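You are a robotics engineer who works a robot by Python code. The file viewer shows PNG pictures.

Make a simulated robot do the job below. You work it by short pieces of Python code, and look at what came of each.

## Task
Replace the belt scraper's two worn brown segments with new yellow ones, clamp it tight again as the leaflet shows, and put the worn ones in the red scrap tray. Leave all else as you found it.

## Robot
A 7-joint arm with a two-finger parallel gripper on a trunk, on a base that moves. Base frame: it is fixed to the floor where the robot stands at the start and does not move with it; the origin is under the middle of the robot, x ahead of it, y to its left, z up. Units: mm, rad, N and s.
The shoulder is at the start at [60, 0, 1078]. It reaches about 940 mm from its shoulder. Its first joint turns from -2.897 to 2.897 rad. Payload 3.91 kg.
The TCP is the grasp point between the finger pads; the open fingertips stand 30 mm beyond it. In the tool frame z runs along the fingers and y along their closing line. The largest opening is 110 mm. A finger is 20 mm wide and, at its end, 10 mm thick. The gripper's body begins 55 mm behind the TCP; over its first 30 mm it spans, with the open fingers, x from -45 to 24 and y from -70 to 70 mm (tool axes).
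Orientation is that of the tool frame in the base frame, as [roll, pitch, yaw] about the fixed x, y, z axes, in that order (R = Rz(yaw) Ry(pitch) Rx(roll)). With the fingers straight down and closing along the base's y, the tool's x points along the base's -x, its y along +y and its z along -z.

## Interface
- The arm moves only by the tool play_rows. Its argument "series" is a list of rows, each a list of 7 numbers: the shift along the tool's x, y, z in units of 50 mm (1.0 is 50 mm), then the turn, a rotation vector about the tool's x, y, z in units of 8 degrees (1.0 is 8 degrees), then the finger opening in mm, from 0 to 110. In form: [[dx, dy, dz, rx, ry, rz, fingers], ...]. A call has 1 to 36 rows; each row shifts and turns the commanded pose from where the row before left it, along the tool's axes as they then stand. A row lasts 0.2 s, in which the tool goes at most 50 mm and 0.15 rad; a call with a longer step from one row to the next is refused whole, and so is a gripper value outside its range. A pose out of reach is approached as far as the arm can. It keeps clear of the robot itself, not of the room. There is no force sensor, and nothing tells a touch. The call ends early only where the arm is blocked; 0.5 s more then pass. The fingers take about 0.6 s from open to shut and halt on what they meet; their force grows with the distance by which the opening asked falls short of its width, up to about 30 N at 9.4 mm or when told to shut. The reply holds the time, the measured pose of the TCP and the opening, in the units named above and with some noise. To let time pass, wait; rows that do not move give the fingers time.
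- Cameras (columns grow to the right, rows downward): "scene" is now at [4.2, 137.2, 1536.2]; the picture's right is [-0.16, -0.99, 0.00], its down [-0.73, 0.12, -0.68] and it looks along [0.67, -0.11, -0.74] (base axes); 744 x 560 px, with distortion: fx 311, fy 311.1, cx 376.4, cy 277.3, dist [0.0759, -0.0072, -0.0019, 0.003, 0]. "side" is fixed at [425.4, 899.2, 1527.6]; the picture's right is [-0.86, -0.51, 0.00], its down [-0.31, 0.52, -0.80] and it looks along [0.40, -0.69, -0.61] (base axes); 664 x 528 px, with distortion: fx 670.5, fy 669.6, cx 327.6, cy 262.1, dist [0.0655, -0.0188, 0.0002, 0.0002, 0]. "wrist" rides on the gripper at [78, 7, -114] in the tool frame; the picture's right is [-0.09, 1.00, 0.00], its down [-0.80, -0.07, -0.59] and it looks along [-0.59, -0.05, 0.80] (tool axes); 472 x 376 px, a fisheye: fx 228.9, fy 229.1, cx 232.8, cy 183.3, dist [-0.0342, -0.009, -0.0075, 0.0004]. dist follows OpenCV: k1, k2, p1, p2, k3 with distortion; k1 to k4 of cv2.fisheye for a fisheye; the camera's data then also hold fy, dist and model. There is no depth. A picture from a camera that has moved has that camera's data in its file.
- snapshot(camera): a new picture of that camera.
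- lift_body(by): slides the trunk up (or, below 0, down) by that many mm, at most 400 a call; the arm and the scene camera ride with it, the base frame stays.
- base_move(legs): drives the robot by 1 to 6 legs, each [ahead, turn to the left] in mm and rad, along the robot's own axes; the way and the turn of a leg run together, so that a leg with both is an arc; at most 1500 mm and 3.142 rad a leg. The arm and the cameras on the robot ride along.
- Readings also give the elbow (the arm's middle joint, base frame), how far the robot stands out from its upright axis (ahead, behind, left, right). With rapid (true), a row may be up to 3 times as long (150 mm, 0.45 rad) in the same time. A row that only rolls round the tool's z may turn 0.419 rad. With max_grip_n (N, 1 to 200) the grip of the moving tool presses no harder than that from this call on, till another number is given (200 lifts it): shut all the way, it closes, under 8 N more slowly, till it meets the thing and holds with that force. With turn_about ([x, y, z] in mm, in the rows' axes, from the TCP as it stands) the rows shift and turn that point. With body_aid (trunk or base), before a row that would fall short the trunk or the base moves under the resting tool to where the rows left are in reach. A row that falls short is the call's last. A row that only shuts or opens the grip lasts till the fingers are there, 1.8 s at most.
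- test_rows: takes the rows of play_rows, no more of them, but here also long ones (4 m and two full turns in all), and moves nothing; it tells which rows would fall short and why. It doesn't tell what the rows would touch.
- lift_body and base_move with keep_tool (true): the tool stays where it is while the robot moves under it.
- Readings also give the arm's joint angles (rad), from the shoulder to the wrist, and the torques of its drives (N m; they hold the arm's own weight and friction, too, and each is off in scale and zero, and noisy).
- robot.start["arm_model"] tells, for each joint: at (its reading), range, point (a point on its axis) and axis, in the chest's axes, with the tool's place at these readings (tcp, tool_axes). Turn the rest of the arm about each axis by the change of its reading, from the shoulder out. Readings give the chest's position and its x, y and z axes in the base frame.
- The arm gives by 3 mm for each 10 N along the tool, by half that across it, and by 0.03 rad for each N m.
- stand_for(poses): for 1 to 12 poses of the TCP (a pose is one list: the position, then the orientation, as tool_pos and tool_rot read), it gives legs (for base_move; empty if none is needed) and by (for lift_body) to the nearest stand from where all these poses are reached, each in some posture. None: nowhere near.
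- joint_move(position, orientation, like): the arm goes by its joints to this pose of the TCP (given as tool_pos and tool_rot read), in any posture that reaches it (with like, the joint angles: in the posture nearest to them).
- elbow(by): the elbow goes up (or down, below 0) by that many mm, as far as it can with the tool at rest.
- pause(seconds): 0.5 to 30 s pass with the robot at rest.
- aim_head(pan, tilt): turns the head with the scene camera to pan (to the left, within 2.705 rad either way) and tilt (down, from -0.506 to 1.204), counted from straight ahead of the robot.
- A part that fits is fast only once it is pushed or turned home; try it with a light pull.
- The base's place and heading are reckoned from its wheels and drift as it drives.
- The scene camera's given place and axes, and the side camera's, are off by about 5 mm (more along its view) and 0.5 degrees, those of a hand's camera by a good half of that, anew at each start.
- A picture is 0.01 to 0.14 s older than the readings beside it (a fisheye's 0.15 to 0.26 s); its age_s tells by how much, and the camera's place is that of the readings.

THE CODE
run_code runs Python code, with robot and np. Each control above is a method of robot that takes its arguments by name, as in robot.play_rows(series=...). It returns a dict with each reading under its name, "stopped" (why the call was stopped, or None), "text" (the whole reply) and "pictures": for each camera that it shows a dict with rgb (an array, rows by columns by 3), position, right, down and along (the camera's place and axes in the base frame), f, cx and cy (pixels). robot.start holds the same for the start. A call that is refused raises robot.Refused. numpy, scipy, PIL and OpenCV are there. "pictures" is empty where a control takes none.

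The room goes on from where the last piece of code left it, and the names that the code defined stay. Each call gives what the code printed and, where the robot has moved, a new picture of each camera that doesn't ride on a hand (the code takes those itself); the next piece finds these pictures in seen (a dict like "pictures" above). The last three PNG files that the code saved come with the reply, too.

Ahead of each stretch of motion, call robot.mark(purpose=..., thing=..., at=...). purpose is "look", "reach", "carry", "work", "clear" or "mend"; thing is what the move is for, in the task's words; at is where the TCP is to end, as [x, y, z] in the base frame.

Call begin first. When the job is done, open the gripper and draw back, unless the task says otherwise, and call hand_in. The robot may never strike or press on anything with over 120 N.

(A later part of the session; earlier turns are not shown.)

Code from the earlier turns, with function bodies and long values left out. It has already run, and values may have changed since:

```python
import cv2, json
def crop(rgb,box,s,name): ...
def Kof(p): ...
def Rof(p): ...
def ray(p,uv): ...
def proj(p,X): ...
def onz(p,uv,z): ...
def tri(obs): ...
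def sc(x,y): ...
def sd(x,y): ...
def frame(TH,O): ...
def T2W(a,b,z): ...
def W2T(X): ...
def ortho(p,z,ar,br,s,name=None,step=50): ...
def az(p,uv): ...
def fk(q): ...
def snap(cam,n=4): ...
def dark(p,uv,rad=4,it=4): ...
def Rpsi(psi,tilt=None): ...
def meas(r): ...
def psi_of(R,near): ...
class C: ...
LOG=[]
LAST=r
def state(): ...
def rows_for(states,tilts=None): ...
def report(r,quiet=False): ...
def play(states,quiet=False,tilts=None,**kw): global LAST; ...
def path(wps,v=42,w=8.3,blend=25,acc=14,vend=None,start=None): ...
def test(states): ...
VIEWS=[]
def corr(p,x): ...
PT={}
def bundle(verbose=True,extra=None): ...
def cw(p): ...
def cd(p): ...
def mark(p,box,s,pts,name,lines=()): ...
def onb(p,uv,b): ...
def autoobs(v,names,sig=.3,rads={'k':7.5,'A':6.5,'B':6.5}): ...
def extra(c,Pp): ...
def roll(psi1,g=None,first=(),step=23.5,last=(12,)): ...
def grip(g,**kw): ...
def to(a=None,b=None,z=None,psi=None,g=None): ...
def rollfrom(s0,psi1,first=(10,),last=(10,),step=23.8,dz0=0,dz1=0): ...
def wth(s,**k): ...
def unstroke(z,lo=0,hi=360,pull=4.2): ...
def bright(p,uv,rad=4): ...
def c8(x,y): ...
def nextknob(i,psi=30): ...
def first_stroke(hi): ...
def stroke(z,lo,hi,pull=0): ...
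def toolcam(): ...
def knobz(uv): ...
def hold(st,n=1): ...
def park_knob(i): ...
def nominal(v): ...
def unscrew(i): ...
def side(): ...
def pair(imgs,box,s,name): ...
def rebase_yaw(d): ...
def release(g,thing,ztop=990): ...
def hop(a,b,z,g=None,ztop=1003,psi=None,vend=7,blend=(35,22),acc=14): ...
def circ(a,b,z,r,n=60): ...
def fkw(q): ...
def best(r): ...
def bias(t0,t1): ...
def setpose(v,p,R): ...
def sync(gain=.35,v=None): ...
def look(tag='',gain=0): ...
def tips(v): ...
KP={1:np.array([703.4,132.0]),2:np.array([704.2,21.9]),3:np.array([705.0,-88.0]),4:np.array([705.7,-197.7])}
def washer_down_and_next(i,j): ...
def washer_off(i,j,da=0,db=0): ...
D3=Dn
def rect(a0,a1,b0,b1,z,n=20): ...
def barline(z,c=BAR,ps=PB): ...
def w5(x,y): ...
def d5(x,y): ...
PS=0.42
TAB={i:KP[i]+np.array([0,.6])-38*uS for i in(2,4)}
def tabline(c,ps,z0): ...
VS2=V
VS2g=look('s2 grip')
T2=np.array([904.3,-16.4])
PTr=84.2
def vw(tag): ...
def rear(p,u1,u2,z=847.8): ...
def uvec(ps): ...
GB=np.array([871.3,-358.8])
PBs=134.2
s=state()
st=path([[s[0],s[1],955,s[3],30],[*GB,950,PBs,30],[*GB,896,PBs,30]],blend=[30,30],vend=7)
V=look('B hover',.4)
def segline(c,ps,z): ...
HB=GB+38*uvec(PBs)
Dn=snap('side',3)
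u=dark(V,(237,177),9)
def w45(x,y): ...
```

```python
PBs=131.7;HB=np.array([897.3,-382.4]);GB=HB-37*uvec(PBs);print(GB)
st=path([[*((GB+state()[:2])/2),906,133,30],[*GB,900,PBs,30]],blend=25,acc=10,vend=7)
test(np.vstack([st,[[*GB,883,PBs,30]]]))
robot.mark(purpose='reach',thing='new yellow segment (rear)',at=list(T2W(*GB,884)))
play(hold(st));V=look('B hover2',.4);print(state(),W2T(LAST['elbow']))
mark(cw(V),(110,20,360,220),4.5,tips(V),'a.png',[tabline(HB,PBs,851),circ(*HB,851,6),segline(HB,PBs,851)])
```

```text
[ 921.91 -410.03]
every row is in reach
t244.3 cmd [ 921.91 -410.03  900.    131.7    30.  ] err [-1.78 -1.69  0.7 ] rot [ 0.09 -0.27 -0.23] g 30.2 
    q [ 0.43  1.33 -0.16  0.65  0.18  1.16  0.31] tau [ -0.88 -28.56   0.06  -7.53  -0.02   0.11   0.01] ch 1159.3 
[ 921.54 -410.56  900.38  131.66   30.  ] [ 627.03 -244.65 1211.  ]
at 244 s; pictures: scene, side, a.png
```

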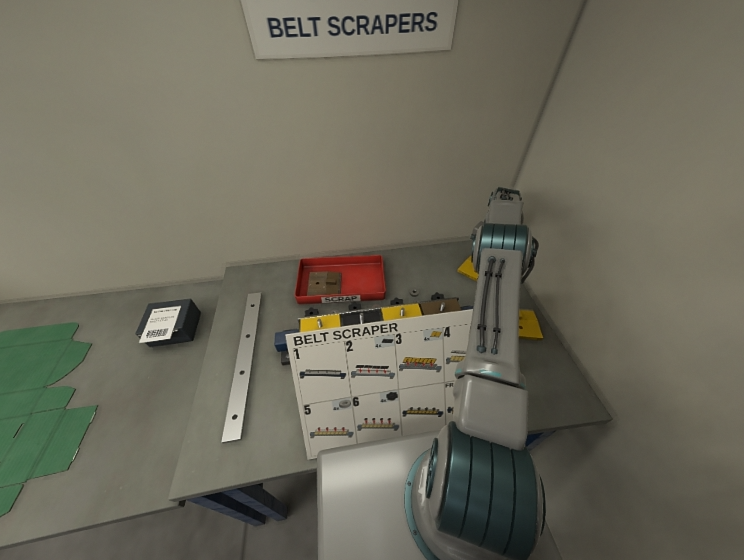

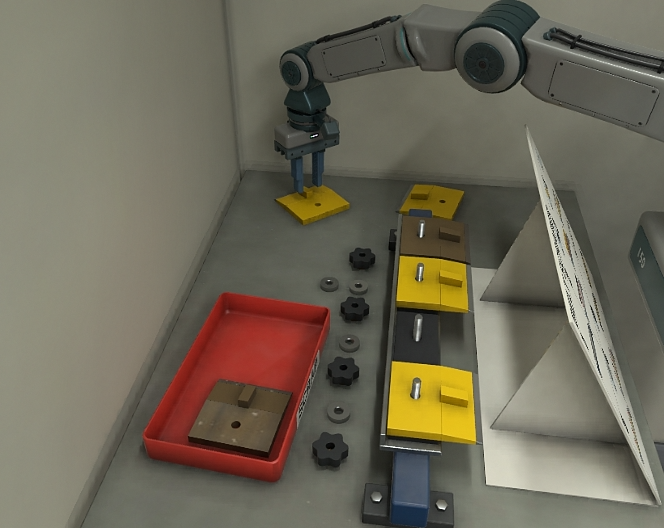

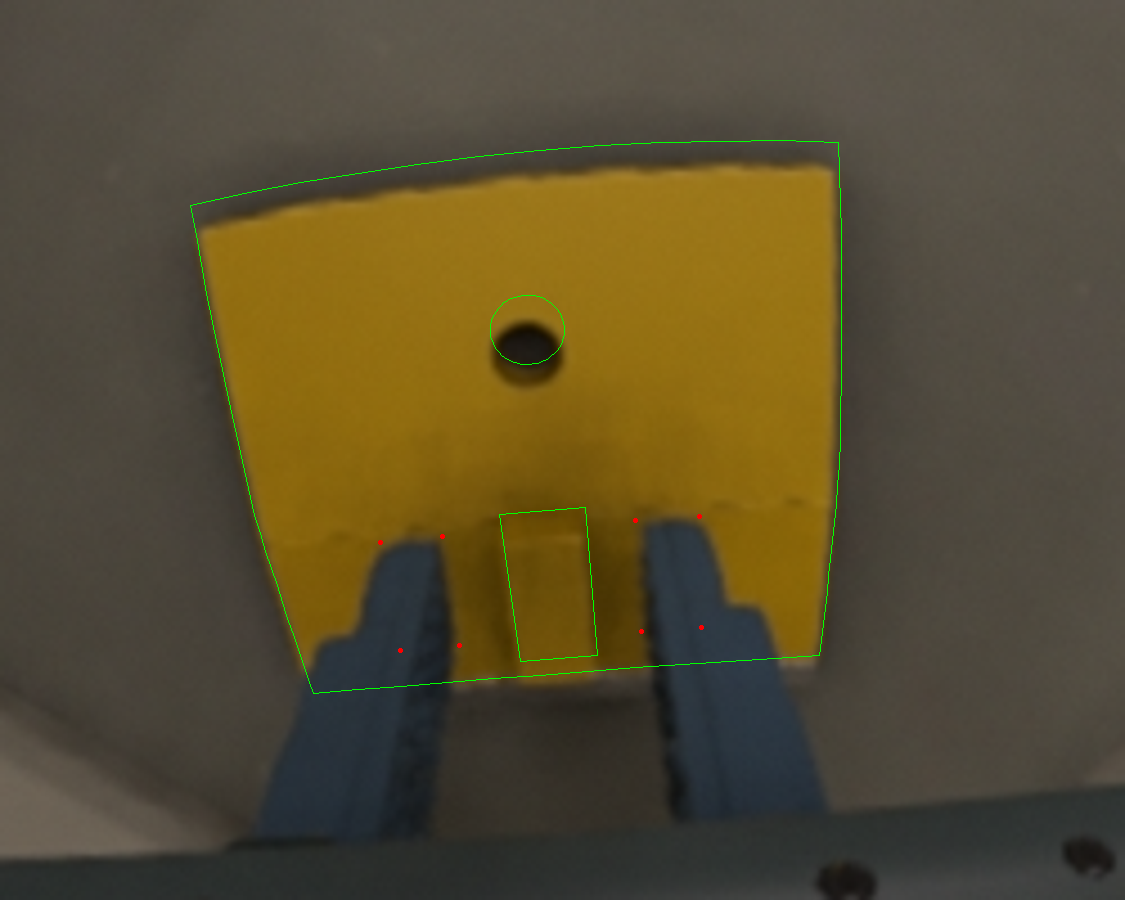

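```python
def yellowhole(v,uv,rad=14):
    im=np.asarray(v['rgb'],float);g=im[...,0]+im[...,1]-1.0*im[...,2]
    u0,v0=uv
    for it in range(3):
        pts=[]
        for t in np.linspace(0,2*np.pi,48,endpoint=False):
            r=np.arange(2,rad,.1);x=u0+r*np.cos(t);y=v0+r*np.sin(t);pr=cv2.remap(g.astype(np.float32),x[None].astype(np.float32),y[None].astype(np.float32),cv2.INTER_CUBIC)[0]
            d=np.convolve(np.gradient(pr),np.ones(7)/7,'same');k=np.argmax(d[3:-3])+3;pts.append((x[k],y[k]))
        pts=np.array(pts,np.float32);(u0,v0),ax,_=cv2.fitEllipse(pts)
    return np.array([u0,v0]),ax
Vh=vw('B hover');h1=yellowhole(Vh,(237,177),11);h2=yellowhole(V,(226.6,98.2),12);print(h1,h2)
X,e=tri([(cw(Vh),h1[0]),(cw(V),h2[0])]);print(W2T(X),e)
def px(x,y,s,o): return (np.array([o[0]+x/s-.5,o[1]+y/s-.5])+.3)*2.5
rear(cw(V),px(200,231,4.5,(110,20)),px(832,169,4.5,(110,20)),848.5)
rear(cw(VS2),px(163,127,4.5,(110,40)),px(850,52,4.5,(110,40)),929.4)
print(W2T(onz(cw(V),h2[0],848.5)),W2T(onz(cw(V),h2[0],851)))
hd=dark(side(),(318.3,204),5);X,e=tri([(cw(V),h2[0]),(cd(Dn),hd)]);print(W2T(X),e)
```

```text
(array([236.69, 176.96]), (10.227519989013672, 12.642438888549805)) (array([226.57,  98.47]), (14.379457473754883, 15.428828239440918))
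[ 901.49 -388.04  840.96] [array([-0.4,  0.1]), array([ 0.5, -0.1])]
[ 841.73 -398.31  848.5 ] [ 918.92 -329.48  848.5 ] len 103.43176289872582 dir 41.72405293331323 mid [ 880.32 -363.89  848.5 ]
[732.93  74.17 929.4 ] [734.34 -28.34 929.4 ] len 102.52178580721561 dir 90.78606553181261 mid [733.64  22.91 929.4 ]
[ 900.17 -386.57  848.5 ] [ 899.82 -386.    851.  ]
[ 898.89 -387.    846.92] [array([-1.7, -1. ]), array([-0.8, -0.1])]
at 244 s; pictures: none, as the robot has not moved
```

```python
HB=np.array([900.2,-386.6]);GB=HB-37.5*uvec(PBs)
st=path([[*GB,893,PBs,30],[*GB,883,PBs,26]],blend=5,acc=8,vend=5);play(hold(st));V=look('B down',.2);print(W2T(LAST['elbow']))
h=yellowhole(V,proj(cw(V),T2W(*HB,848.5)),13);print(h,W2T(onz(cw(V),h[0],848.5)))
mark(cw(V),(110,20,360,220),4,tips(V),'a.png',[tabline(HB,PBs,848.5),circ(*HB,848.5,6),segline(HB,PBs,848.5)])
assert np.linalg.norm(W2T(onz(cw(V),h[0],848.5))[:2]-HB)<2.5
grip(0);VG=look('B grip');assert 10<LAST['gripper_width']<16
robot.mark(purpose='carry',thing='new yellow segment (rear)',at=list(T2W(*TAB[2],963)))
s=state()
st=path([[s[0]-3,s[1]+2,925,s[3],0],[850,-290,1000,105,0],[740,-40,1020,30,0],[*TAB[2],1018,PS,0],[*TAB[2],1006,PS,0]],v=40,blend=[20,50,50,10],acc=10,vend=7);print(len(st));test(st)
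play(hold(st));V=look('B over stud',.4);print(state())
mark(cw(V),(110,20,360,220),4.5,[],'b.png',[circ(*KP[2],954,4.5)])
Dn=side();crop(Dn['rgb'],(370,240,500,400),6,'c.png')
```

```text
t245.4 cmd [ 925.15 -414.6   883.    131.7    26.  ] err [-0.27  0.47  0.7 ] rot [ 0.09 -0.27 -0.23] g 26.1 
    q [ 0.44  1.4  -0.16  0.56  0.18  1.18  0.31] tau [ -0.33 -27.96  -0.4   -7.24  -0.08   0.14  -0.02] ch 1159.3 
[ 629.56 -248.74 1187.  ]
(array([224.88,  95.85]), (16.12264633178711, 16.845443725585938)) [ 899.22 -385.79  848.5 ]
t246.0 cmd [ 925.07 -414.62  883.12  131.68    0.  ] err [-0.33  0.44  0.28] rot [ 0.09 -0.27 -0.21] g 13.4 
    q [ 0.44  1.4  -0.16  0.56  0.18  1.18  0.31] tau [ -0.8  -28.06  -0.26  -7.88  -0.17   0.33   0.04] ch 1159.3 
23
every row is in reach
t250.9 cmd [ 666.2    22.22 1006.      0.42    0.  ] err [ 0.57  1.89 -2.1 ] rot [-0.21 -0.06 -0.04] g 13.4 
    q [-0.96  0.55 -0.83  2.21  0.68  0.65  2.79] tau [ -0.83 -14.39  -3.09  -4.92  -0.09   0.08   0.01] ch 1159.1 
[ 666.28   22.9  1005.5     0.41    0.  ]
at 251 s; pictures: scene, side, a.png, b.png, c.png
```

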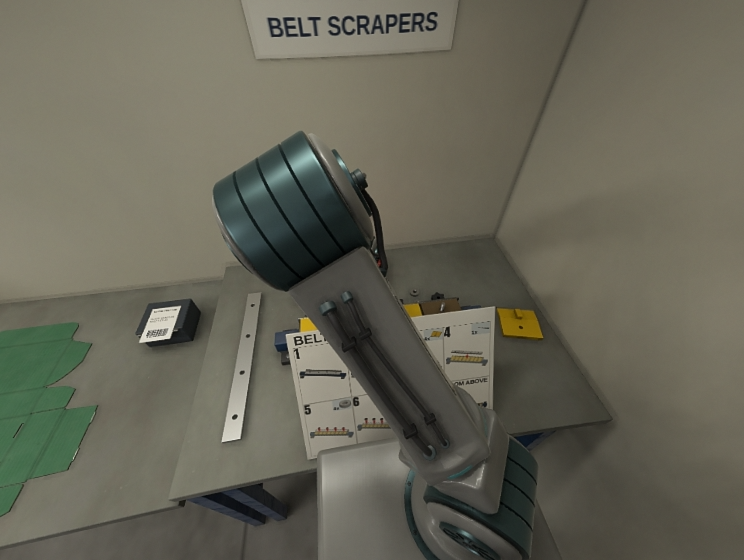

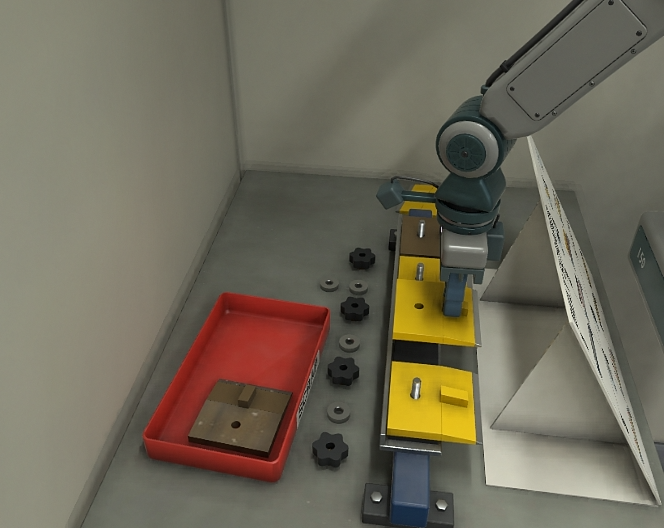

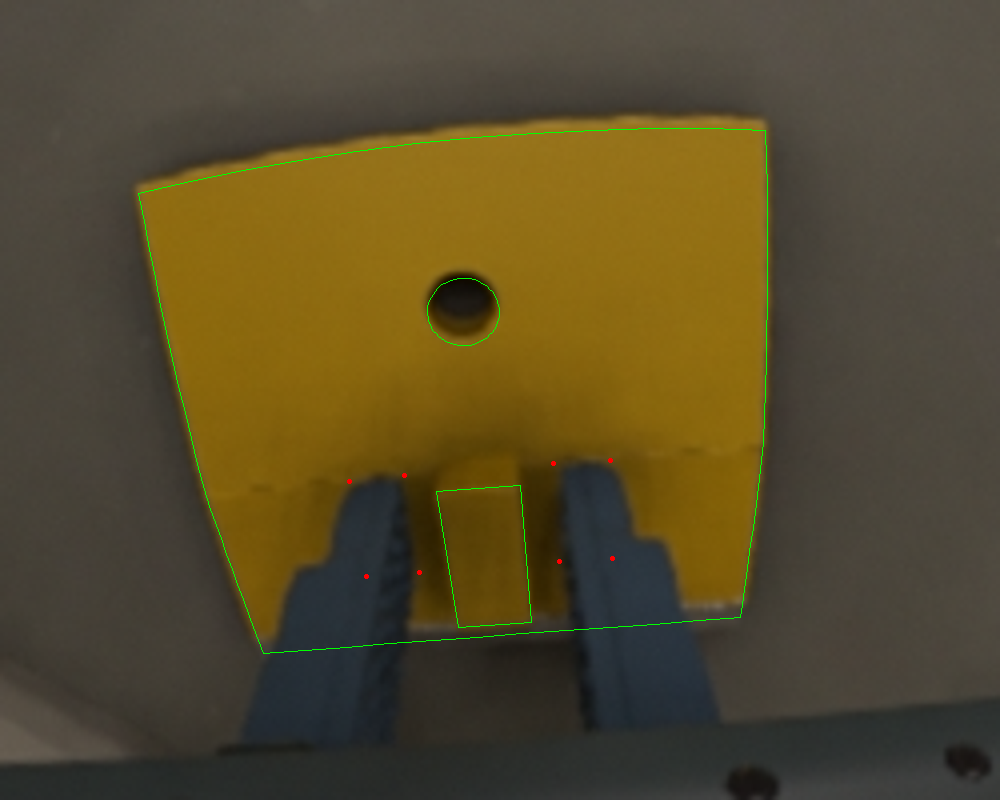

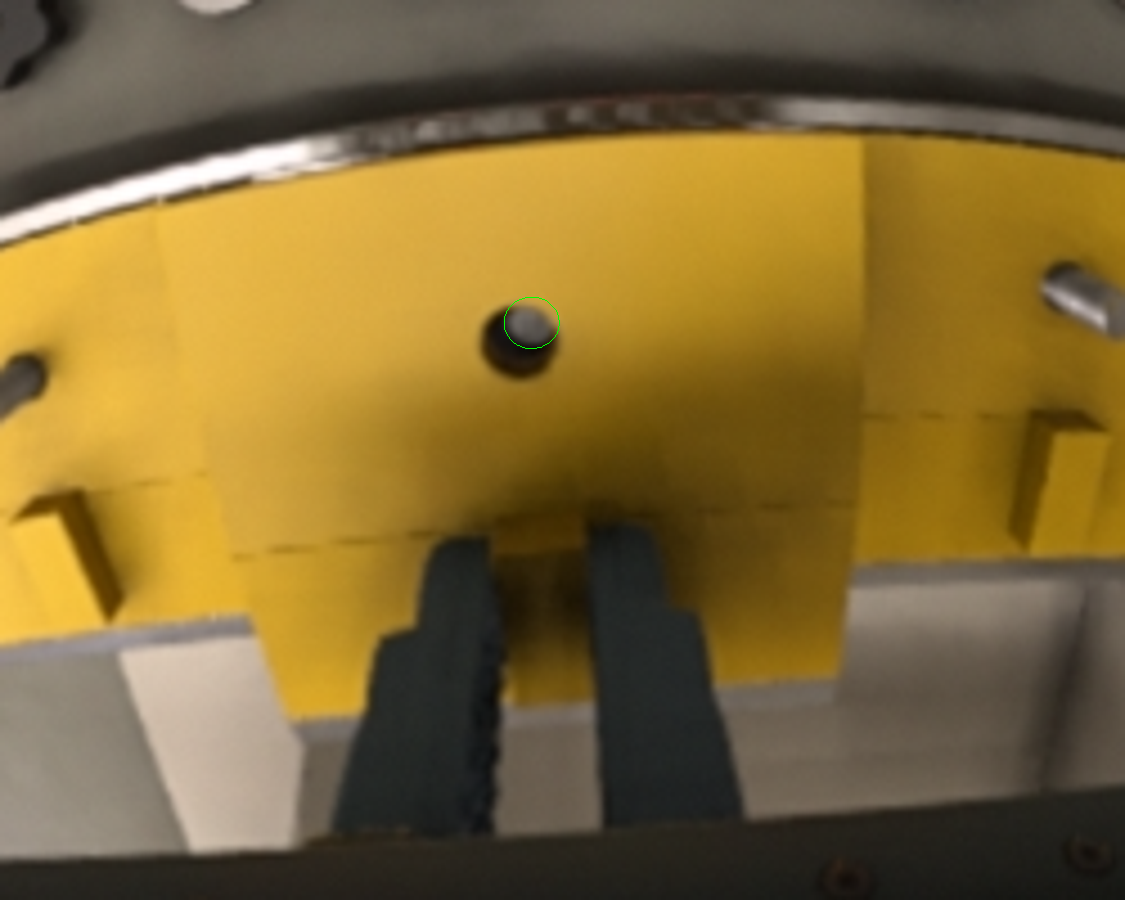

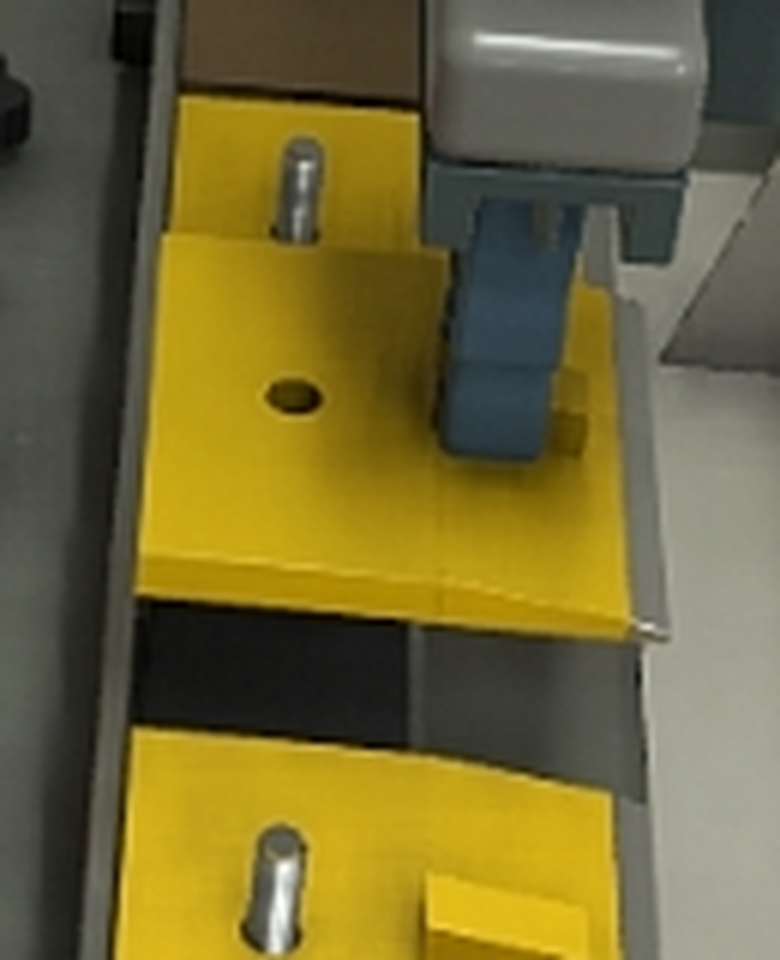

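```python
h=yellowhole(V,(225,95.3),13);zs=V['P'][2]-34.6;Hw=W2T(onz(cw(V),h[0],zs));print(h,Hw,'stud model',KP[2])
rear(cw(V),px(157,207,4.5,(110,20)),px(862,138,4.5,(110,20)),zs)
# stud tip as seen with the worn segment
def brightdisc(v,uv,rad=11):
    q=dict(v);g=255-np.asarray(v['rgb'],float)[...,2];q['rgb']=np.dstack([g,g,g*0]);return yellowhole(q,uv,rad)
for vv in(VS2,VS2g):
    b=brightdisc(vv,proj(cw(vv),T2W(*KP[2],954)));print(b,W2T(onz(cw(vv),b[0],954)))
ortho(cw(V),954,(690,720),(7,37),22,'a.png',5)
ortho(cw(V),930,(630,760),(-150,190),4,'b.png',10)
Dn=snap('side',3);hd=dark(Dn,(418.5,306),6);print(W2T(onb(cd(Dn),hd,Hw[1])))
D4=Dn
```

```text
(array([224.92,  95.4 ]), (16.380525588989258, 16.808042526245117)) [705.35  23.3  970.9 ] stud model [704.2  21.9]
[735.03  75.04 970.9 ] [735.62 -28.72 970.9 ] len 103.76597680063806 dir 90.32775903195278 mid [735.32  23.16 970.9 ]
(array([223.86, 106.25]), (13.572751998901367, 14.607236862182617)) [704.16  22.55 954.  ]
(array([224.15, 106.77]), (13.418204307556152, 14.605074882507324)) [705.27  22.46 954.  ]
[705.4   23.3  972.16]
at 251 s; pictures: a.png, b.png
```

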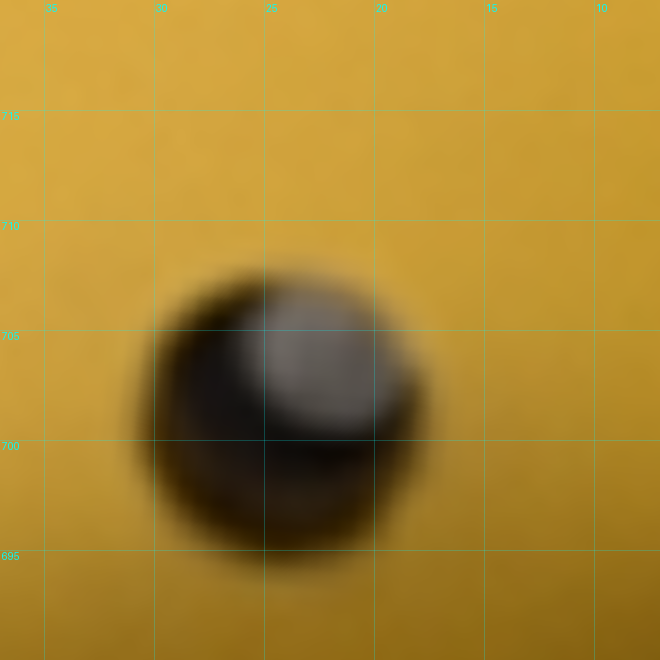

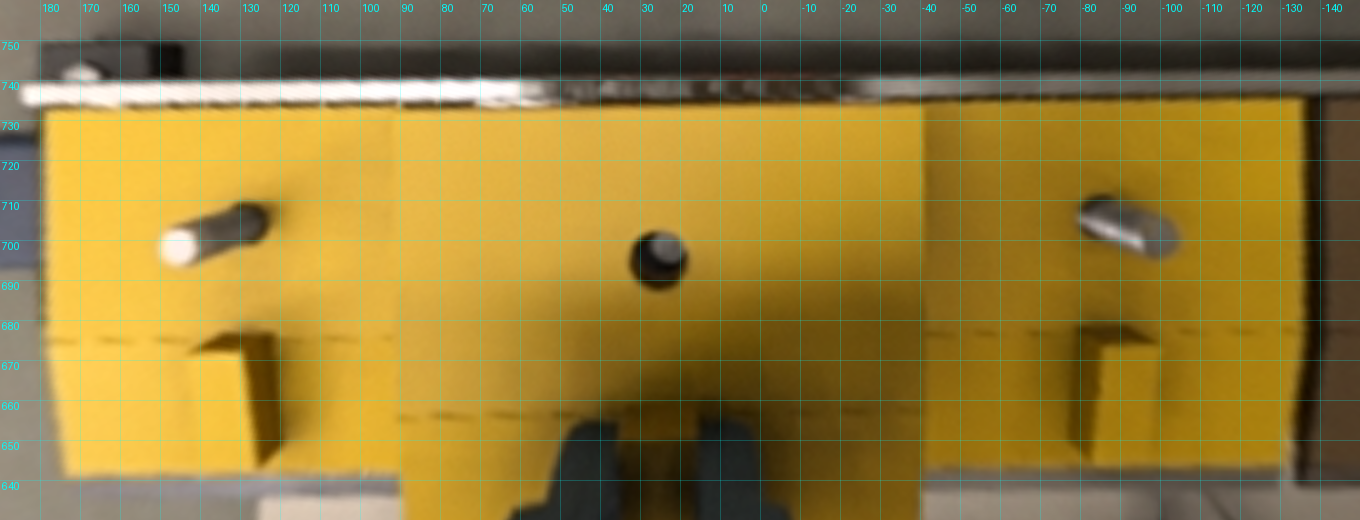

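```python
s=state();a,b=s[0]-1.1,s[1]-1.1
play([[a,b,z,PS,0] for z in(1003,1000,997,993,989,986,986)]);V=look('B on stud')
h=yellowhole(V,(225,95.3),13);print(h)
mark(cw(V),(110,20,360,220),4,[],'a.png')
```

```text
t252.5 cmd [665.18  21.8  986.     0.42   0.  ] err [-0.43 -1.5  -1.7 ] rot [-0.21  0.06 -0.04] g 13.4 
    q [-0.91  0.58 -0.77  2.22  0.73  0.61  2.73] tau [ -1.02 -14.89  -3.14  -4.14  -0.18   0.07   0.02] ch 1159.1 
(array([224.53,  95.55]), (16.39169692993164, 17.374584197998047))
at 252 s; pictures: scene, side, a.png
```

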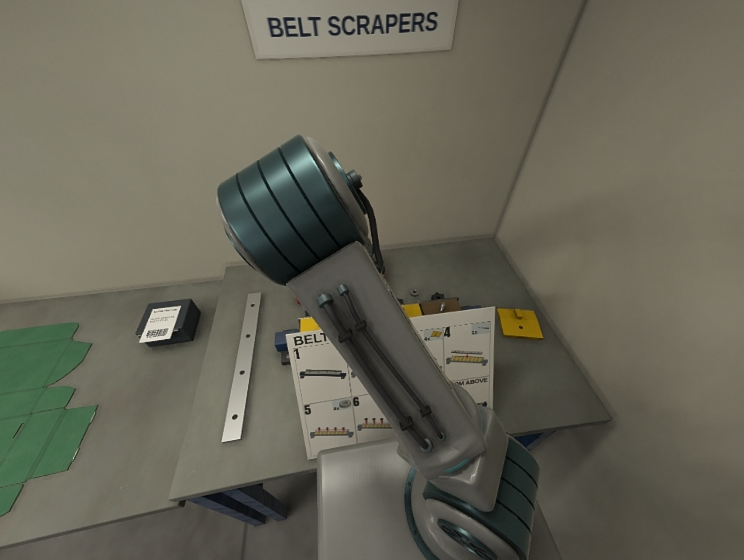

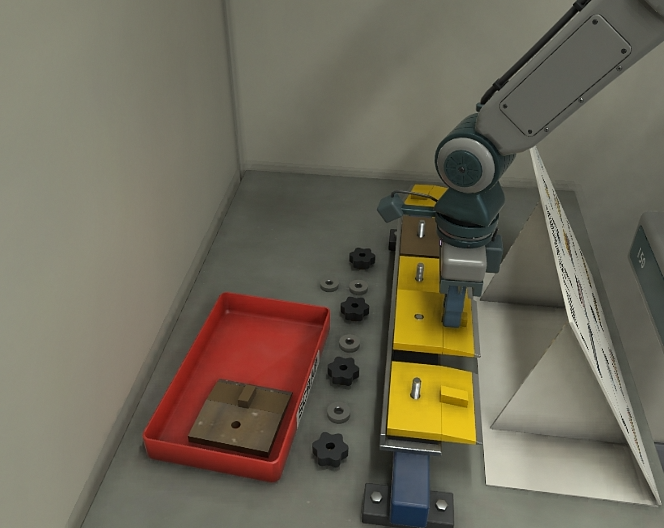

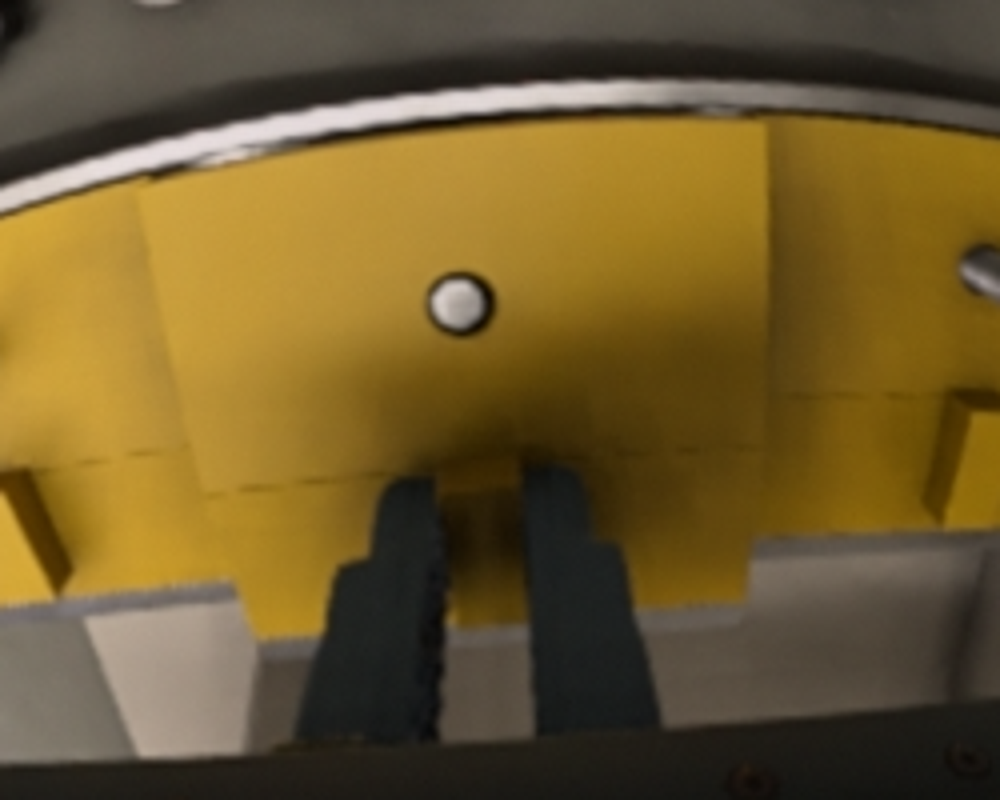

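```python
sync(.5);s=state();print(s)
play([[s[0],s[1]+.3,z,PS,0] for z in(981,976,971,967,964.5,963,963)]);V=look('B seated')
a=mark(cw(V),(90,20,380,220),3.5,[],'a.png')
assert LOG[-1]['e'][2]<3.5
release(30,'new yellow segment');V=look('B released',.3);a=mark(cw(V),(90,20,380,220),3.5,[],'a.png')
robot.mark(purpose='reach',thing='worn segment (right)',at=list(T2W(*TAB[4],962)))
st=hop(*TAB[4],962.5,g=28,ztop=995,psi=PS,blend=(18,18),vend=6);test(st);play(hold(st));V=look('s4 down',.35);print(state())
mark(cw(V),(110,40,360,220),4,tips(V),'b.png',[tabline(KP[4],PS,929.4),circ(*KP[4],929.4,6),circ(*KP[4],950,4.5)])
b=brightdisc(V,proj(cw(V),T2W(*KP[4],950)));print(b,W2T(onz(cw(V),b[0],950)))
crop(side()['rgb'],(370,200,500,460),4.5,'c.png')
```

```text
[664.84  21.26 985.34   0.43   0.  ]
t253.9 cmd [664.84  21.56 963.     0.42   0.  ] err [-0.47  0.96 -0.7 ] rot [-0.21 -0.06  0.07] g 13.4 
    q [-0.86  0.63 -0.71  2.22  0.79  0.56  2.68] tau [ -0.22 -15.34  -2.66  -4.14  -0.02   0.1   -0.04] ch 1159.1 
every row is in reach
t257.2 cmd [ 667.7  -197.38  962.5     0.42   28.  ] err [-1.67 -0.68  0.9 ] rot [ 0.09 -0.23  0.18] g 27.8 
    q [-0.29  0.63 -0.7   2.21  0.79  0.57  2.12] tau [ -0.31 -15.4   -2.73  -3.53  -0.06   0.1    0.01] ch 1159.1 
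[ 667.55 -197.53  962.75    0.46   28.  ]
(array([224.9 , 106.64]), (13.217206001281738, 15.153121948242188)) [ 705.21 -197.48  950.  ]
at 257 s; pictures: scene, side, a.png, b.png, c.png
```

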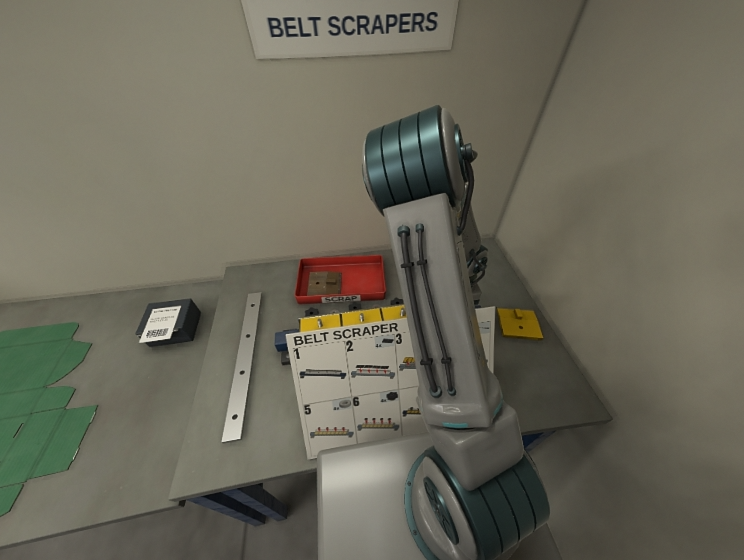

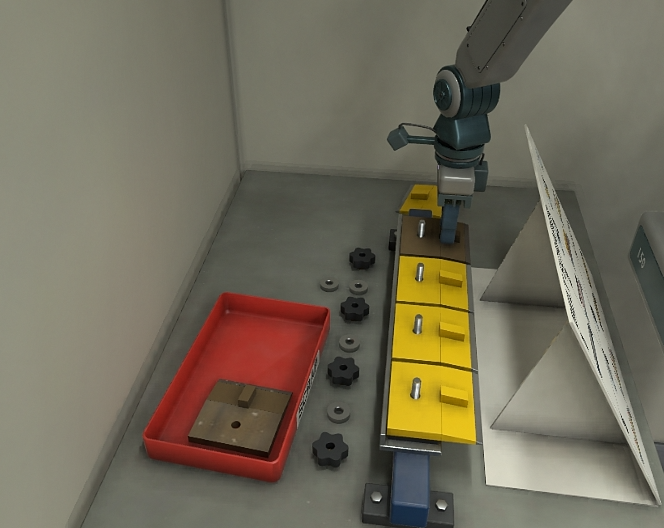

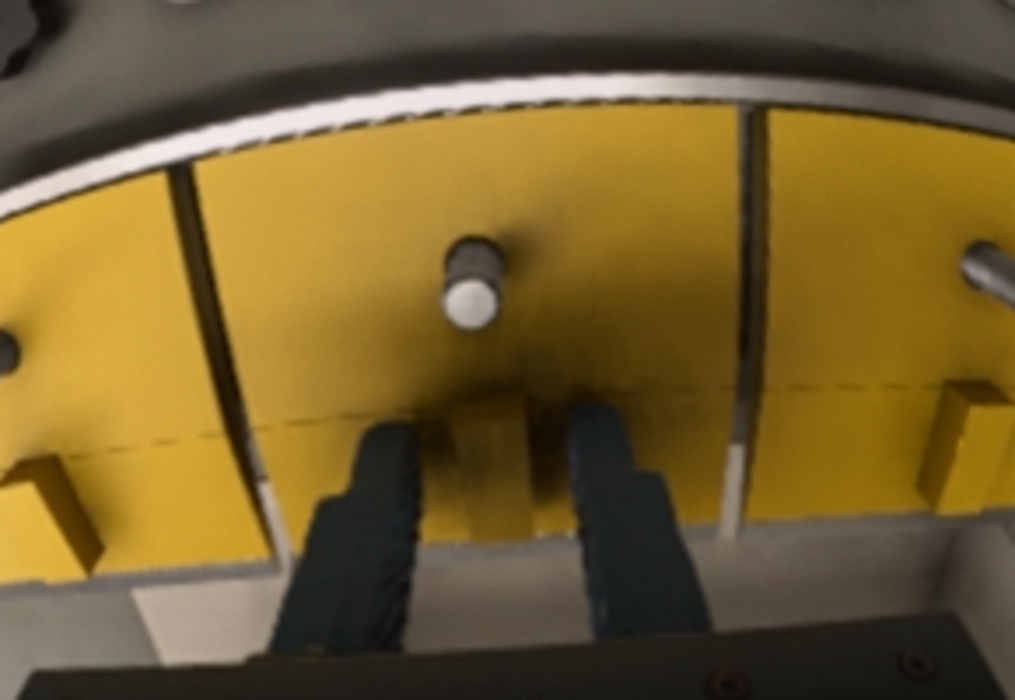

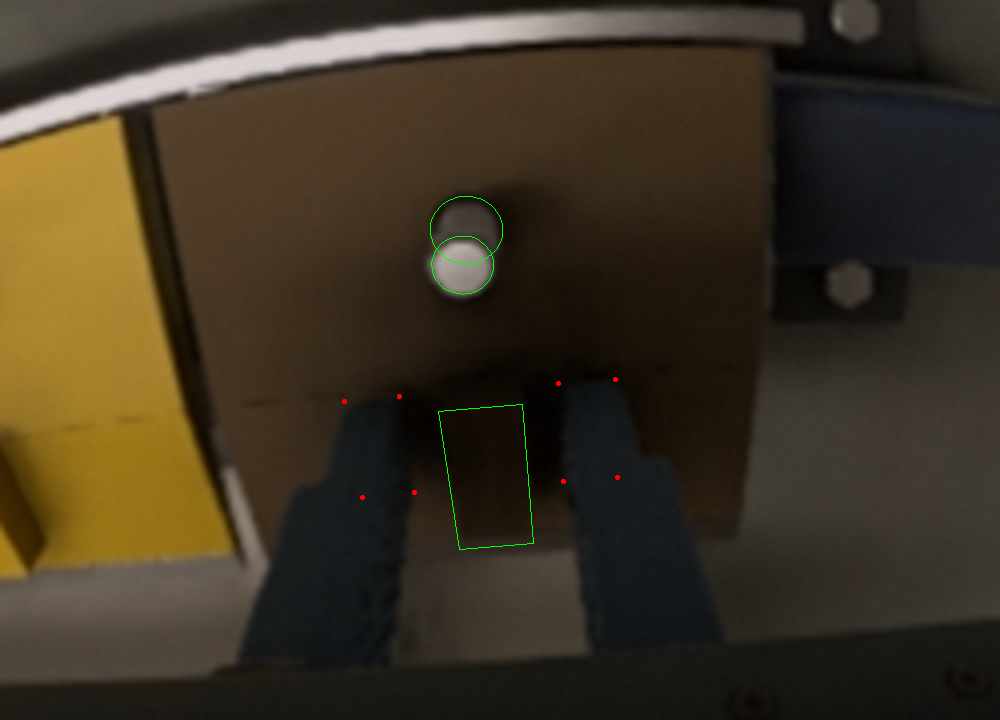

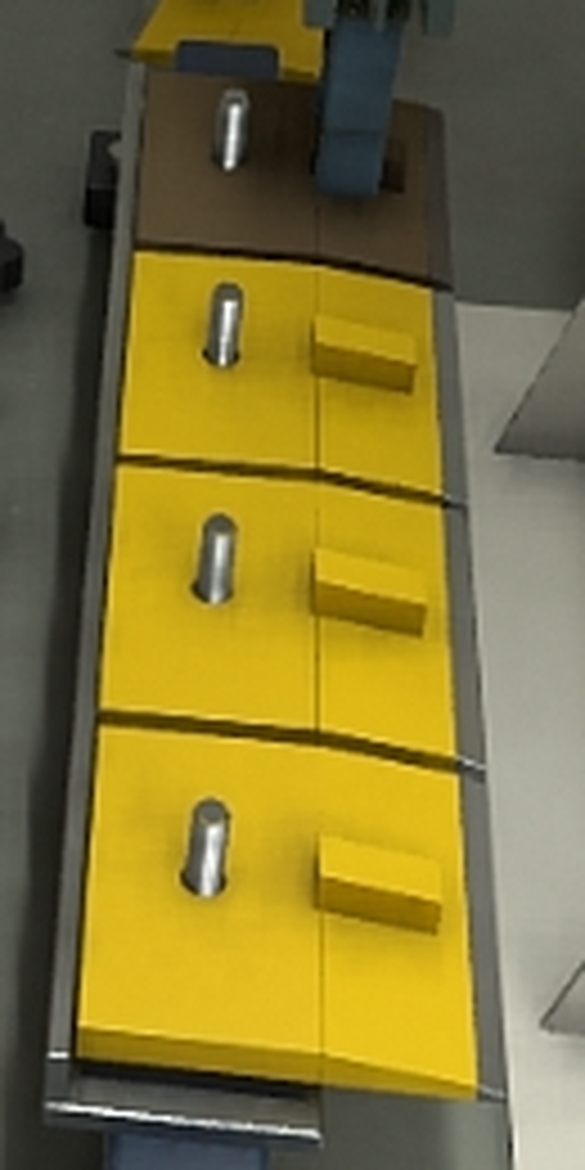

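```python
VS4=V
grip(0);assert 10<LAST['gripper_width']<16
robot.mark(purpose='carry',thing='worn segment (right)',at=list(T2W(*T2,889)))
s=state();up=[wth(s,z=s[2]+d) for d in(2,6,12,20,30,40)]
st=np.vstack([up,path([[s[0],s[1],1018,s[3],0],[760,-140,1020,28,0],[*T2,985,PTr-4,0],[*T2,945,PTr,0],[*T2,891.5,PTr,0]],start=up[-1],blend=[10,40,35,10],acc=16,vend=6)]);print(len(st));test(st)
play(hold(st));V=look('tray 2');print(W2T(LAST['elbow']))
mark(cw(V),(0,0,472,376),2,[],'a.png');Dn=side();crop(Dn['rgb'],(370,175,490,290),8,'b.png')
```

```text
t257.8 cmd [ 667.55 -197.53  962.75    0.46    0.  ] err [-1.49 -0.98  0.65] rot [ 0.09 -0.23  0.14] g 13.4 
    q [-0.29  0.63 -0.7   2.21  0.79  0.57  2.12] tau [ -1.03 -14.78  -2.52  -4.38  -0.12   0.39   0.09] ch 1159.2 
23
every row is in reach
t262.8 cmd [904.3 -16.4 891.5  84.2   0. ] err [-0.56 -0.39  0.2 ] rot [ 0.19 -0.34 -0.23] g 13.4 
    q [-0.31  1.07 -0.36  1.32  0.44  0.82  1.5 ] tau [ -0.26 -26.36  -2.34  -5.8    0.02   0.05  -0.05] ch 1159.2 
[ 625.69   15.22 1308.8 ]
at 263 s; pictures: scene, side, a.png, b.png
```

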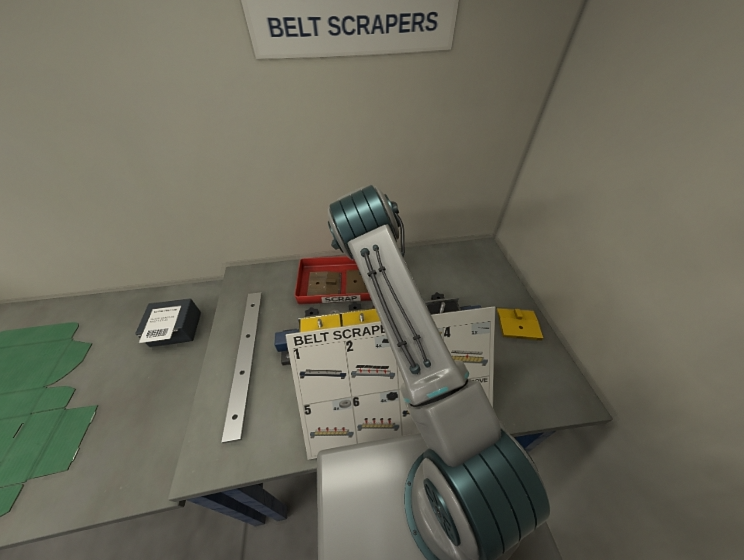

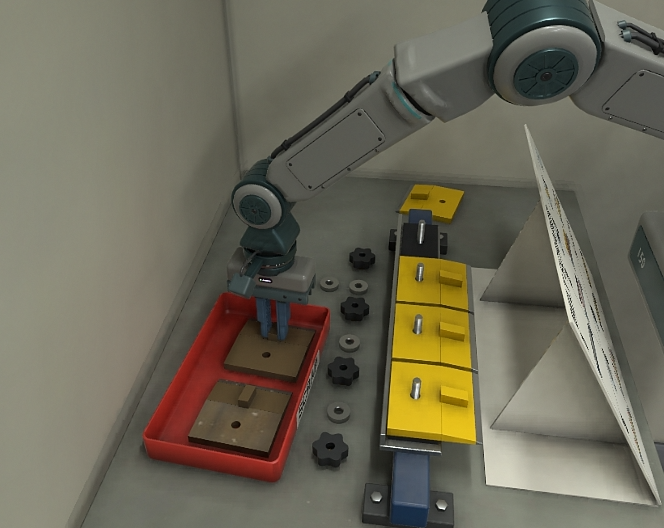

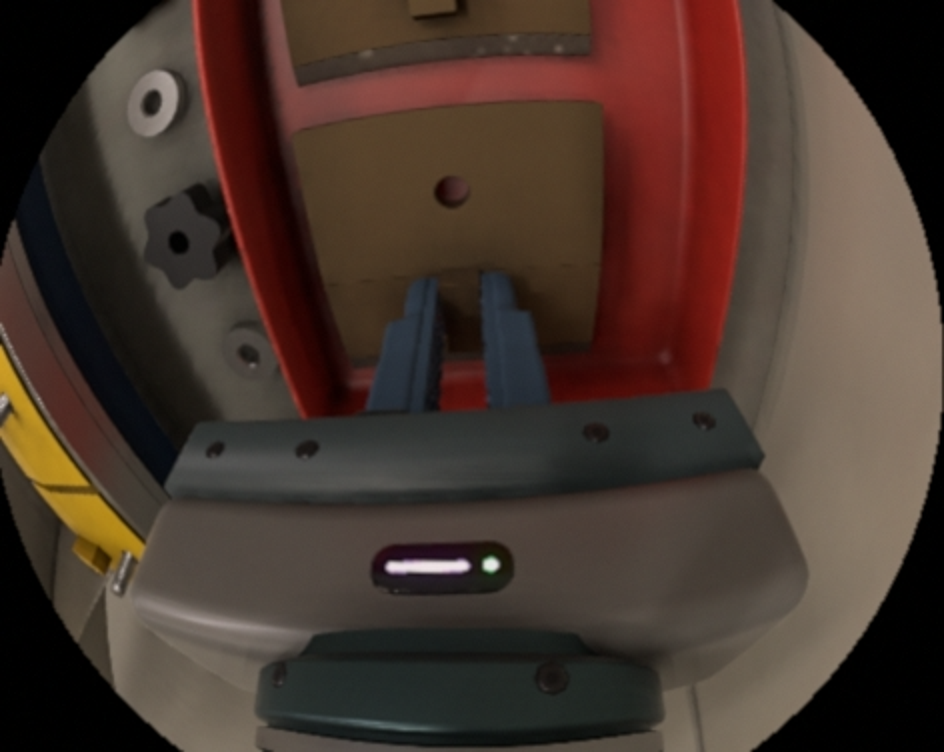

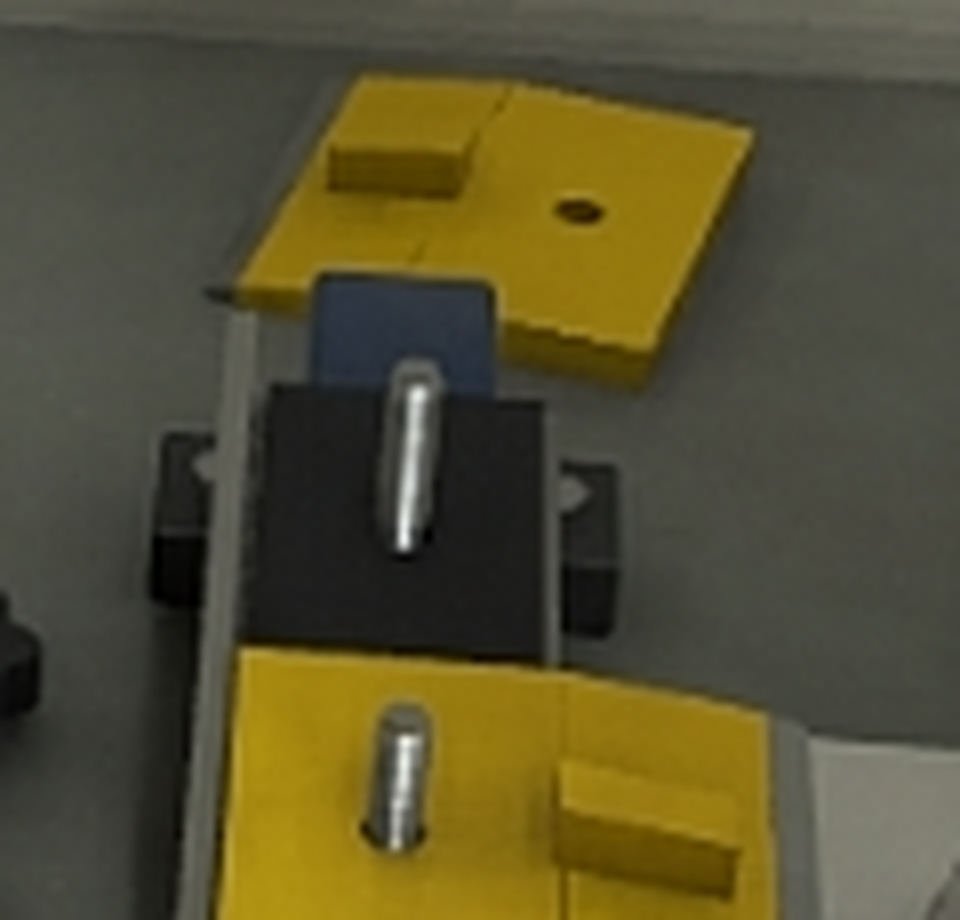

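```python
s=to(z=889.3);play([s,s]);release(30,'worn segment (right)');V=look('tray rel2',.3)
PA=165.8;HA=np.array([665.0,-428.5]);GA=HA-37.5*uvec(PA)
robot.mark(purpose='reach',thing='new yellow segment (front)',at=list(T2W(*GA,883)))
s=state()
st=path([[s[0],s[1],965,s[3],30],[810,-290,975,135,30],[*GA,960,PA,30],[*GA,898,PA,30]],blend=[30,60,30],vend=7);print(len(st));test(st)
play(hold(st));V=look('A hover',.4);print(state(),W2T(LAST['elbow']))
mark(cw(V),(110,20,360,220),4.5,tips(V),'a.png',[tabline(HA,PA,848.5),circ(*HA,848.5,6),segline(HA,PA,848.5)])
```

```text
t263.3 cmd [904.3 -16.4 889.3  84.2   0. ] err [-0.39  0.51  0.  ] rot [ 0.21 -0.23 -0.23] g 13.4 
    q [-0.31  1.08 -0.36  1.32  0.44  0.82  1.5 ] tau [ -0.52 -25.47  -1.99  -6.54  -0.05   0.08   0.03] ch 1159.1 
19
every row is in reach
t268.1 cmd [ 701.35 -437.7   898.    165.8    30.  ] err [-0.93  0.13 -0.3 ] rot [ 0.31 -0.08 -0.4 ] g 30.4 
    q [ 0.69  0.89 -0.03  1.66  0.04  0.6  -0.49] tau [ -0.44 -22.97   0.76  -4.96  -0.15   0.04  -0.04] ch 1159.2 
[ 701.21 -437.94  898.    165.69   30.  ] [ 530.63 -281.86 1372.4 ]
at 268 s; pictures: scene, side, a.png
```

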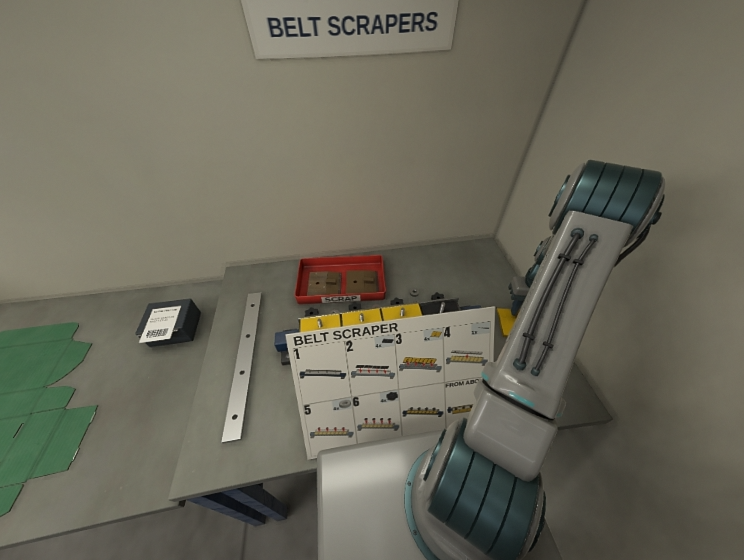

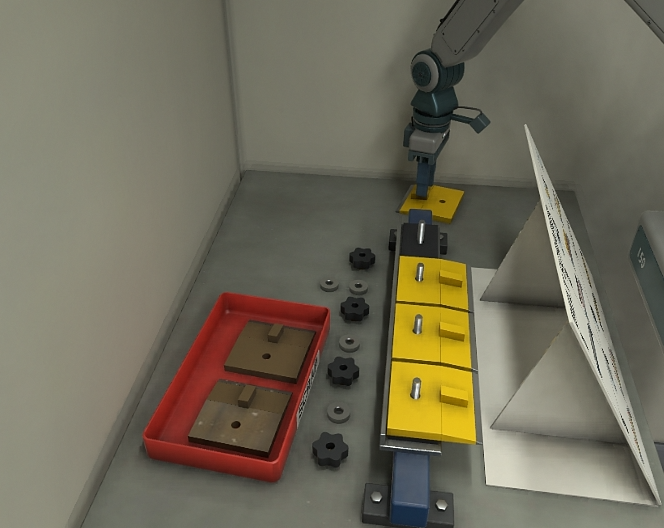

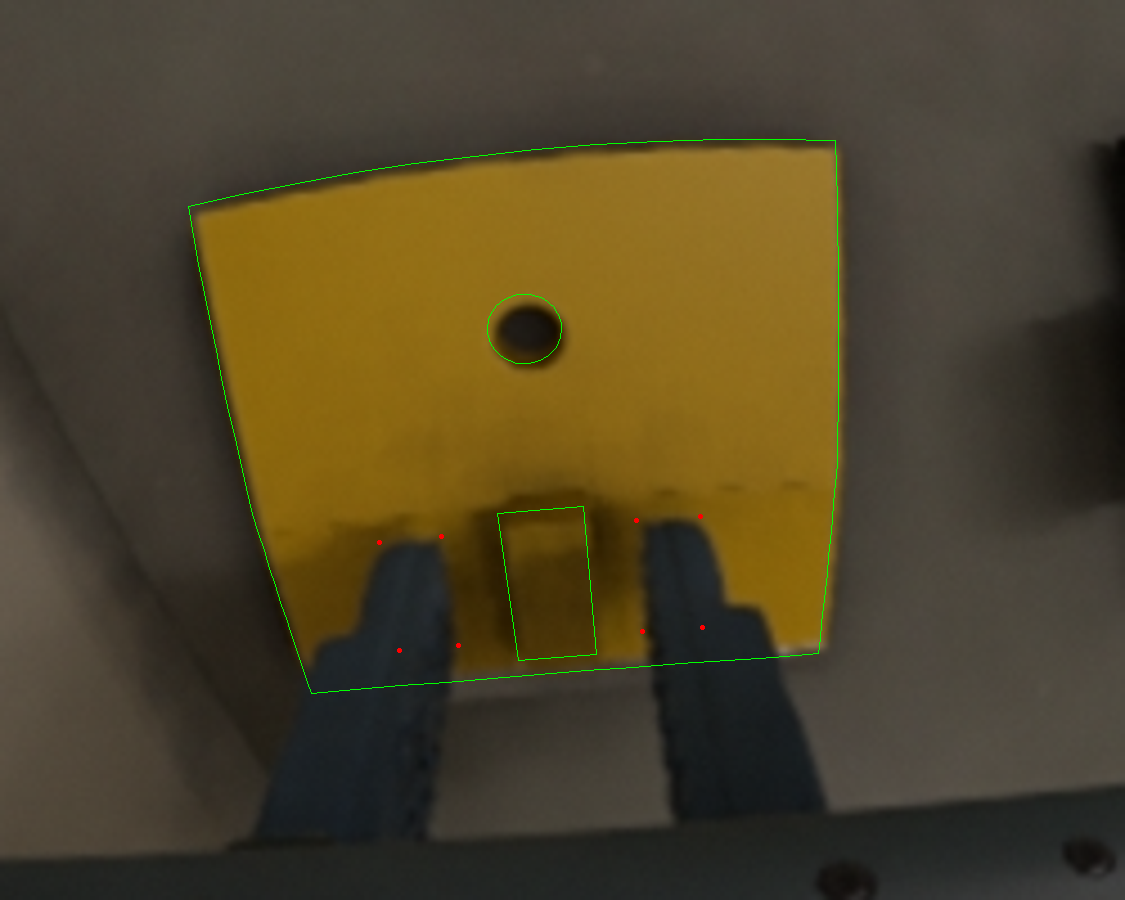

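```python
h=yellowhole(V,proj(cw(V),T2W(*HA,848.5))+[1,1.5],12);HA=W2T(onz(cw(V),h[0],848.5))[:2];print(h,HA);GA=HA-38*uvec(PA)
st=path([[*GA,893,PA,30],[*GA,882.5,PA,26]],blend=5,acc=8,vend=5);play(hold(st));V=look('A down',.2)
h=yellowhole(V,proj(cw(V),T2W(*HA,848.5)),13);print(h,W2T(onz(cw(V),h[0],848.5)))
assert np.linalg.norm(W2T(onz(cw(V),h[0],848.5))[:2]-HA)<2.5
grip(0);assert 10<LAST['gripper_width']<16
robot.mark(purpose='carry',thing='new yellow segment (front)',at=list(T2W(*TAB[4],963)))
s=state()
st=path([[s[0],s[1],935,s[3],0],[710,-415,1010,125,0],[700,-260,1020,35,0],[*TAB[4],1016,PS,0],[*TAB[4],1003,PS,0]],v=40,blend=[25,40,40,10],acc=10,vend=7);print(len(st));test(st)
play(hold(st));V=look('A over stud',.4);print(state())
h=yellowhole(V,(225,95.3),13);zs=V['P'][2]-34.2;Hw=W2T(onz(cw(V),h[0],zs));print(h,Hw,'stud model',KP[4])
mark(cw(V),(110,20,360,220),4,[],'b.png',[circ(*KP[4],950,4.5)])
ortho(cw(V),950,(690,720),(-212,-182),20,'a.png',5);
```

```text
(array([227.15,  94.43]), (14.260133743286133, 15.467329025268555)) [ 666.59 -428.2 ]
t269.4 cmd [ 703.43 -437.52  882.5   165.8    26.  ] err [-0.77  0.1  -0.6 ] rot [ 0.06  0.1  -0.23] g 26.2 
    q [ 0.69  0.92 -0.03  1.65  0.04  0.58 -0.49] tau [ -0.92 -22.75   0.37  -5.53  -0.12   0.08   0.06] ch 1159.2 
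(array([224.93,  98.58]), (15.63744068145752, 17.115041732788086)) [ 667.51 -428.62  848.5 ]
t269.9 cmd [ 703.45 -437.4   882.4   165.77    0.  ] err [0.24 0.64 1.3 ] rot [ 0.17  0.07 -0.2 ] g 13.5 
    q [ 0.69  0.92 -0.03  1.65  0.04  0.58 -0.49] tau [ -0.63 -22.83   0.52  -5.35  -0.15   0.14   0.1 ] ch 1159.1 
26
every row is in reach
t275.7 cmd [ 667.7  -197.38 1003.      0.42    0.  ] err [ 0.04 -0.21  0.7 ] rot [-0.15 -0.06  0.07] g 13.5 
    q [-0.35  0.54 -0.77  2.2   0.64  0.64  2.25] tau [ -0.08 -14.56  -2.35  -4.74  -0.07   0.07  -0.05] ch 1159.1 
[ 667.79 -197.57 1003.06    0.44    0.  ]
(array([225.05,  97.66]), (16.324628829956055, 17.114524841308594)) [ 705.36 -197.07  968.86] stud model [ 705.7 -197.7]
at 276 s; pictures: scene, side, b.png, a.png
```

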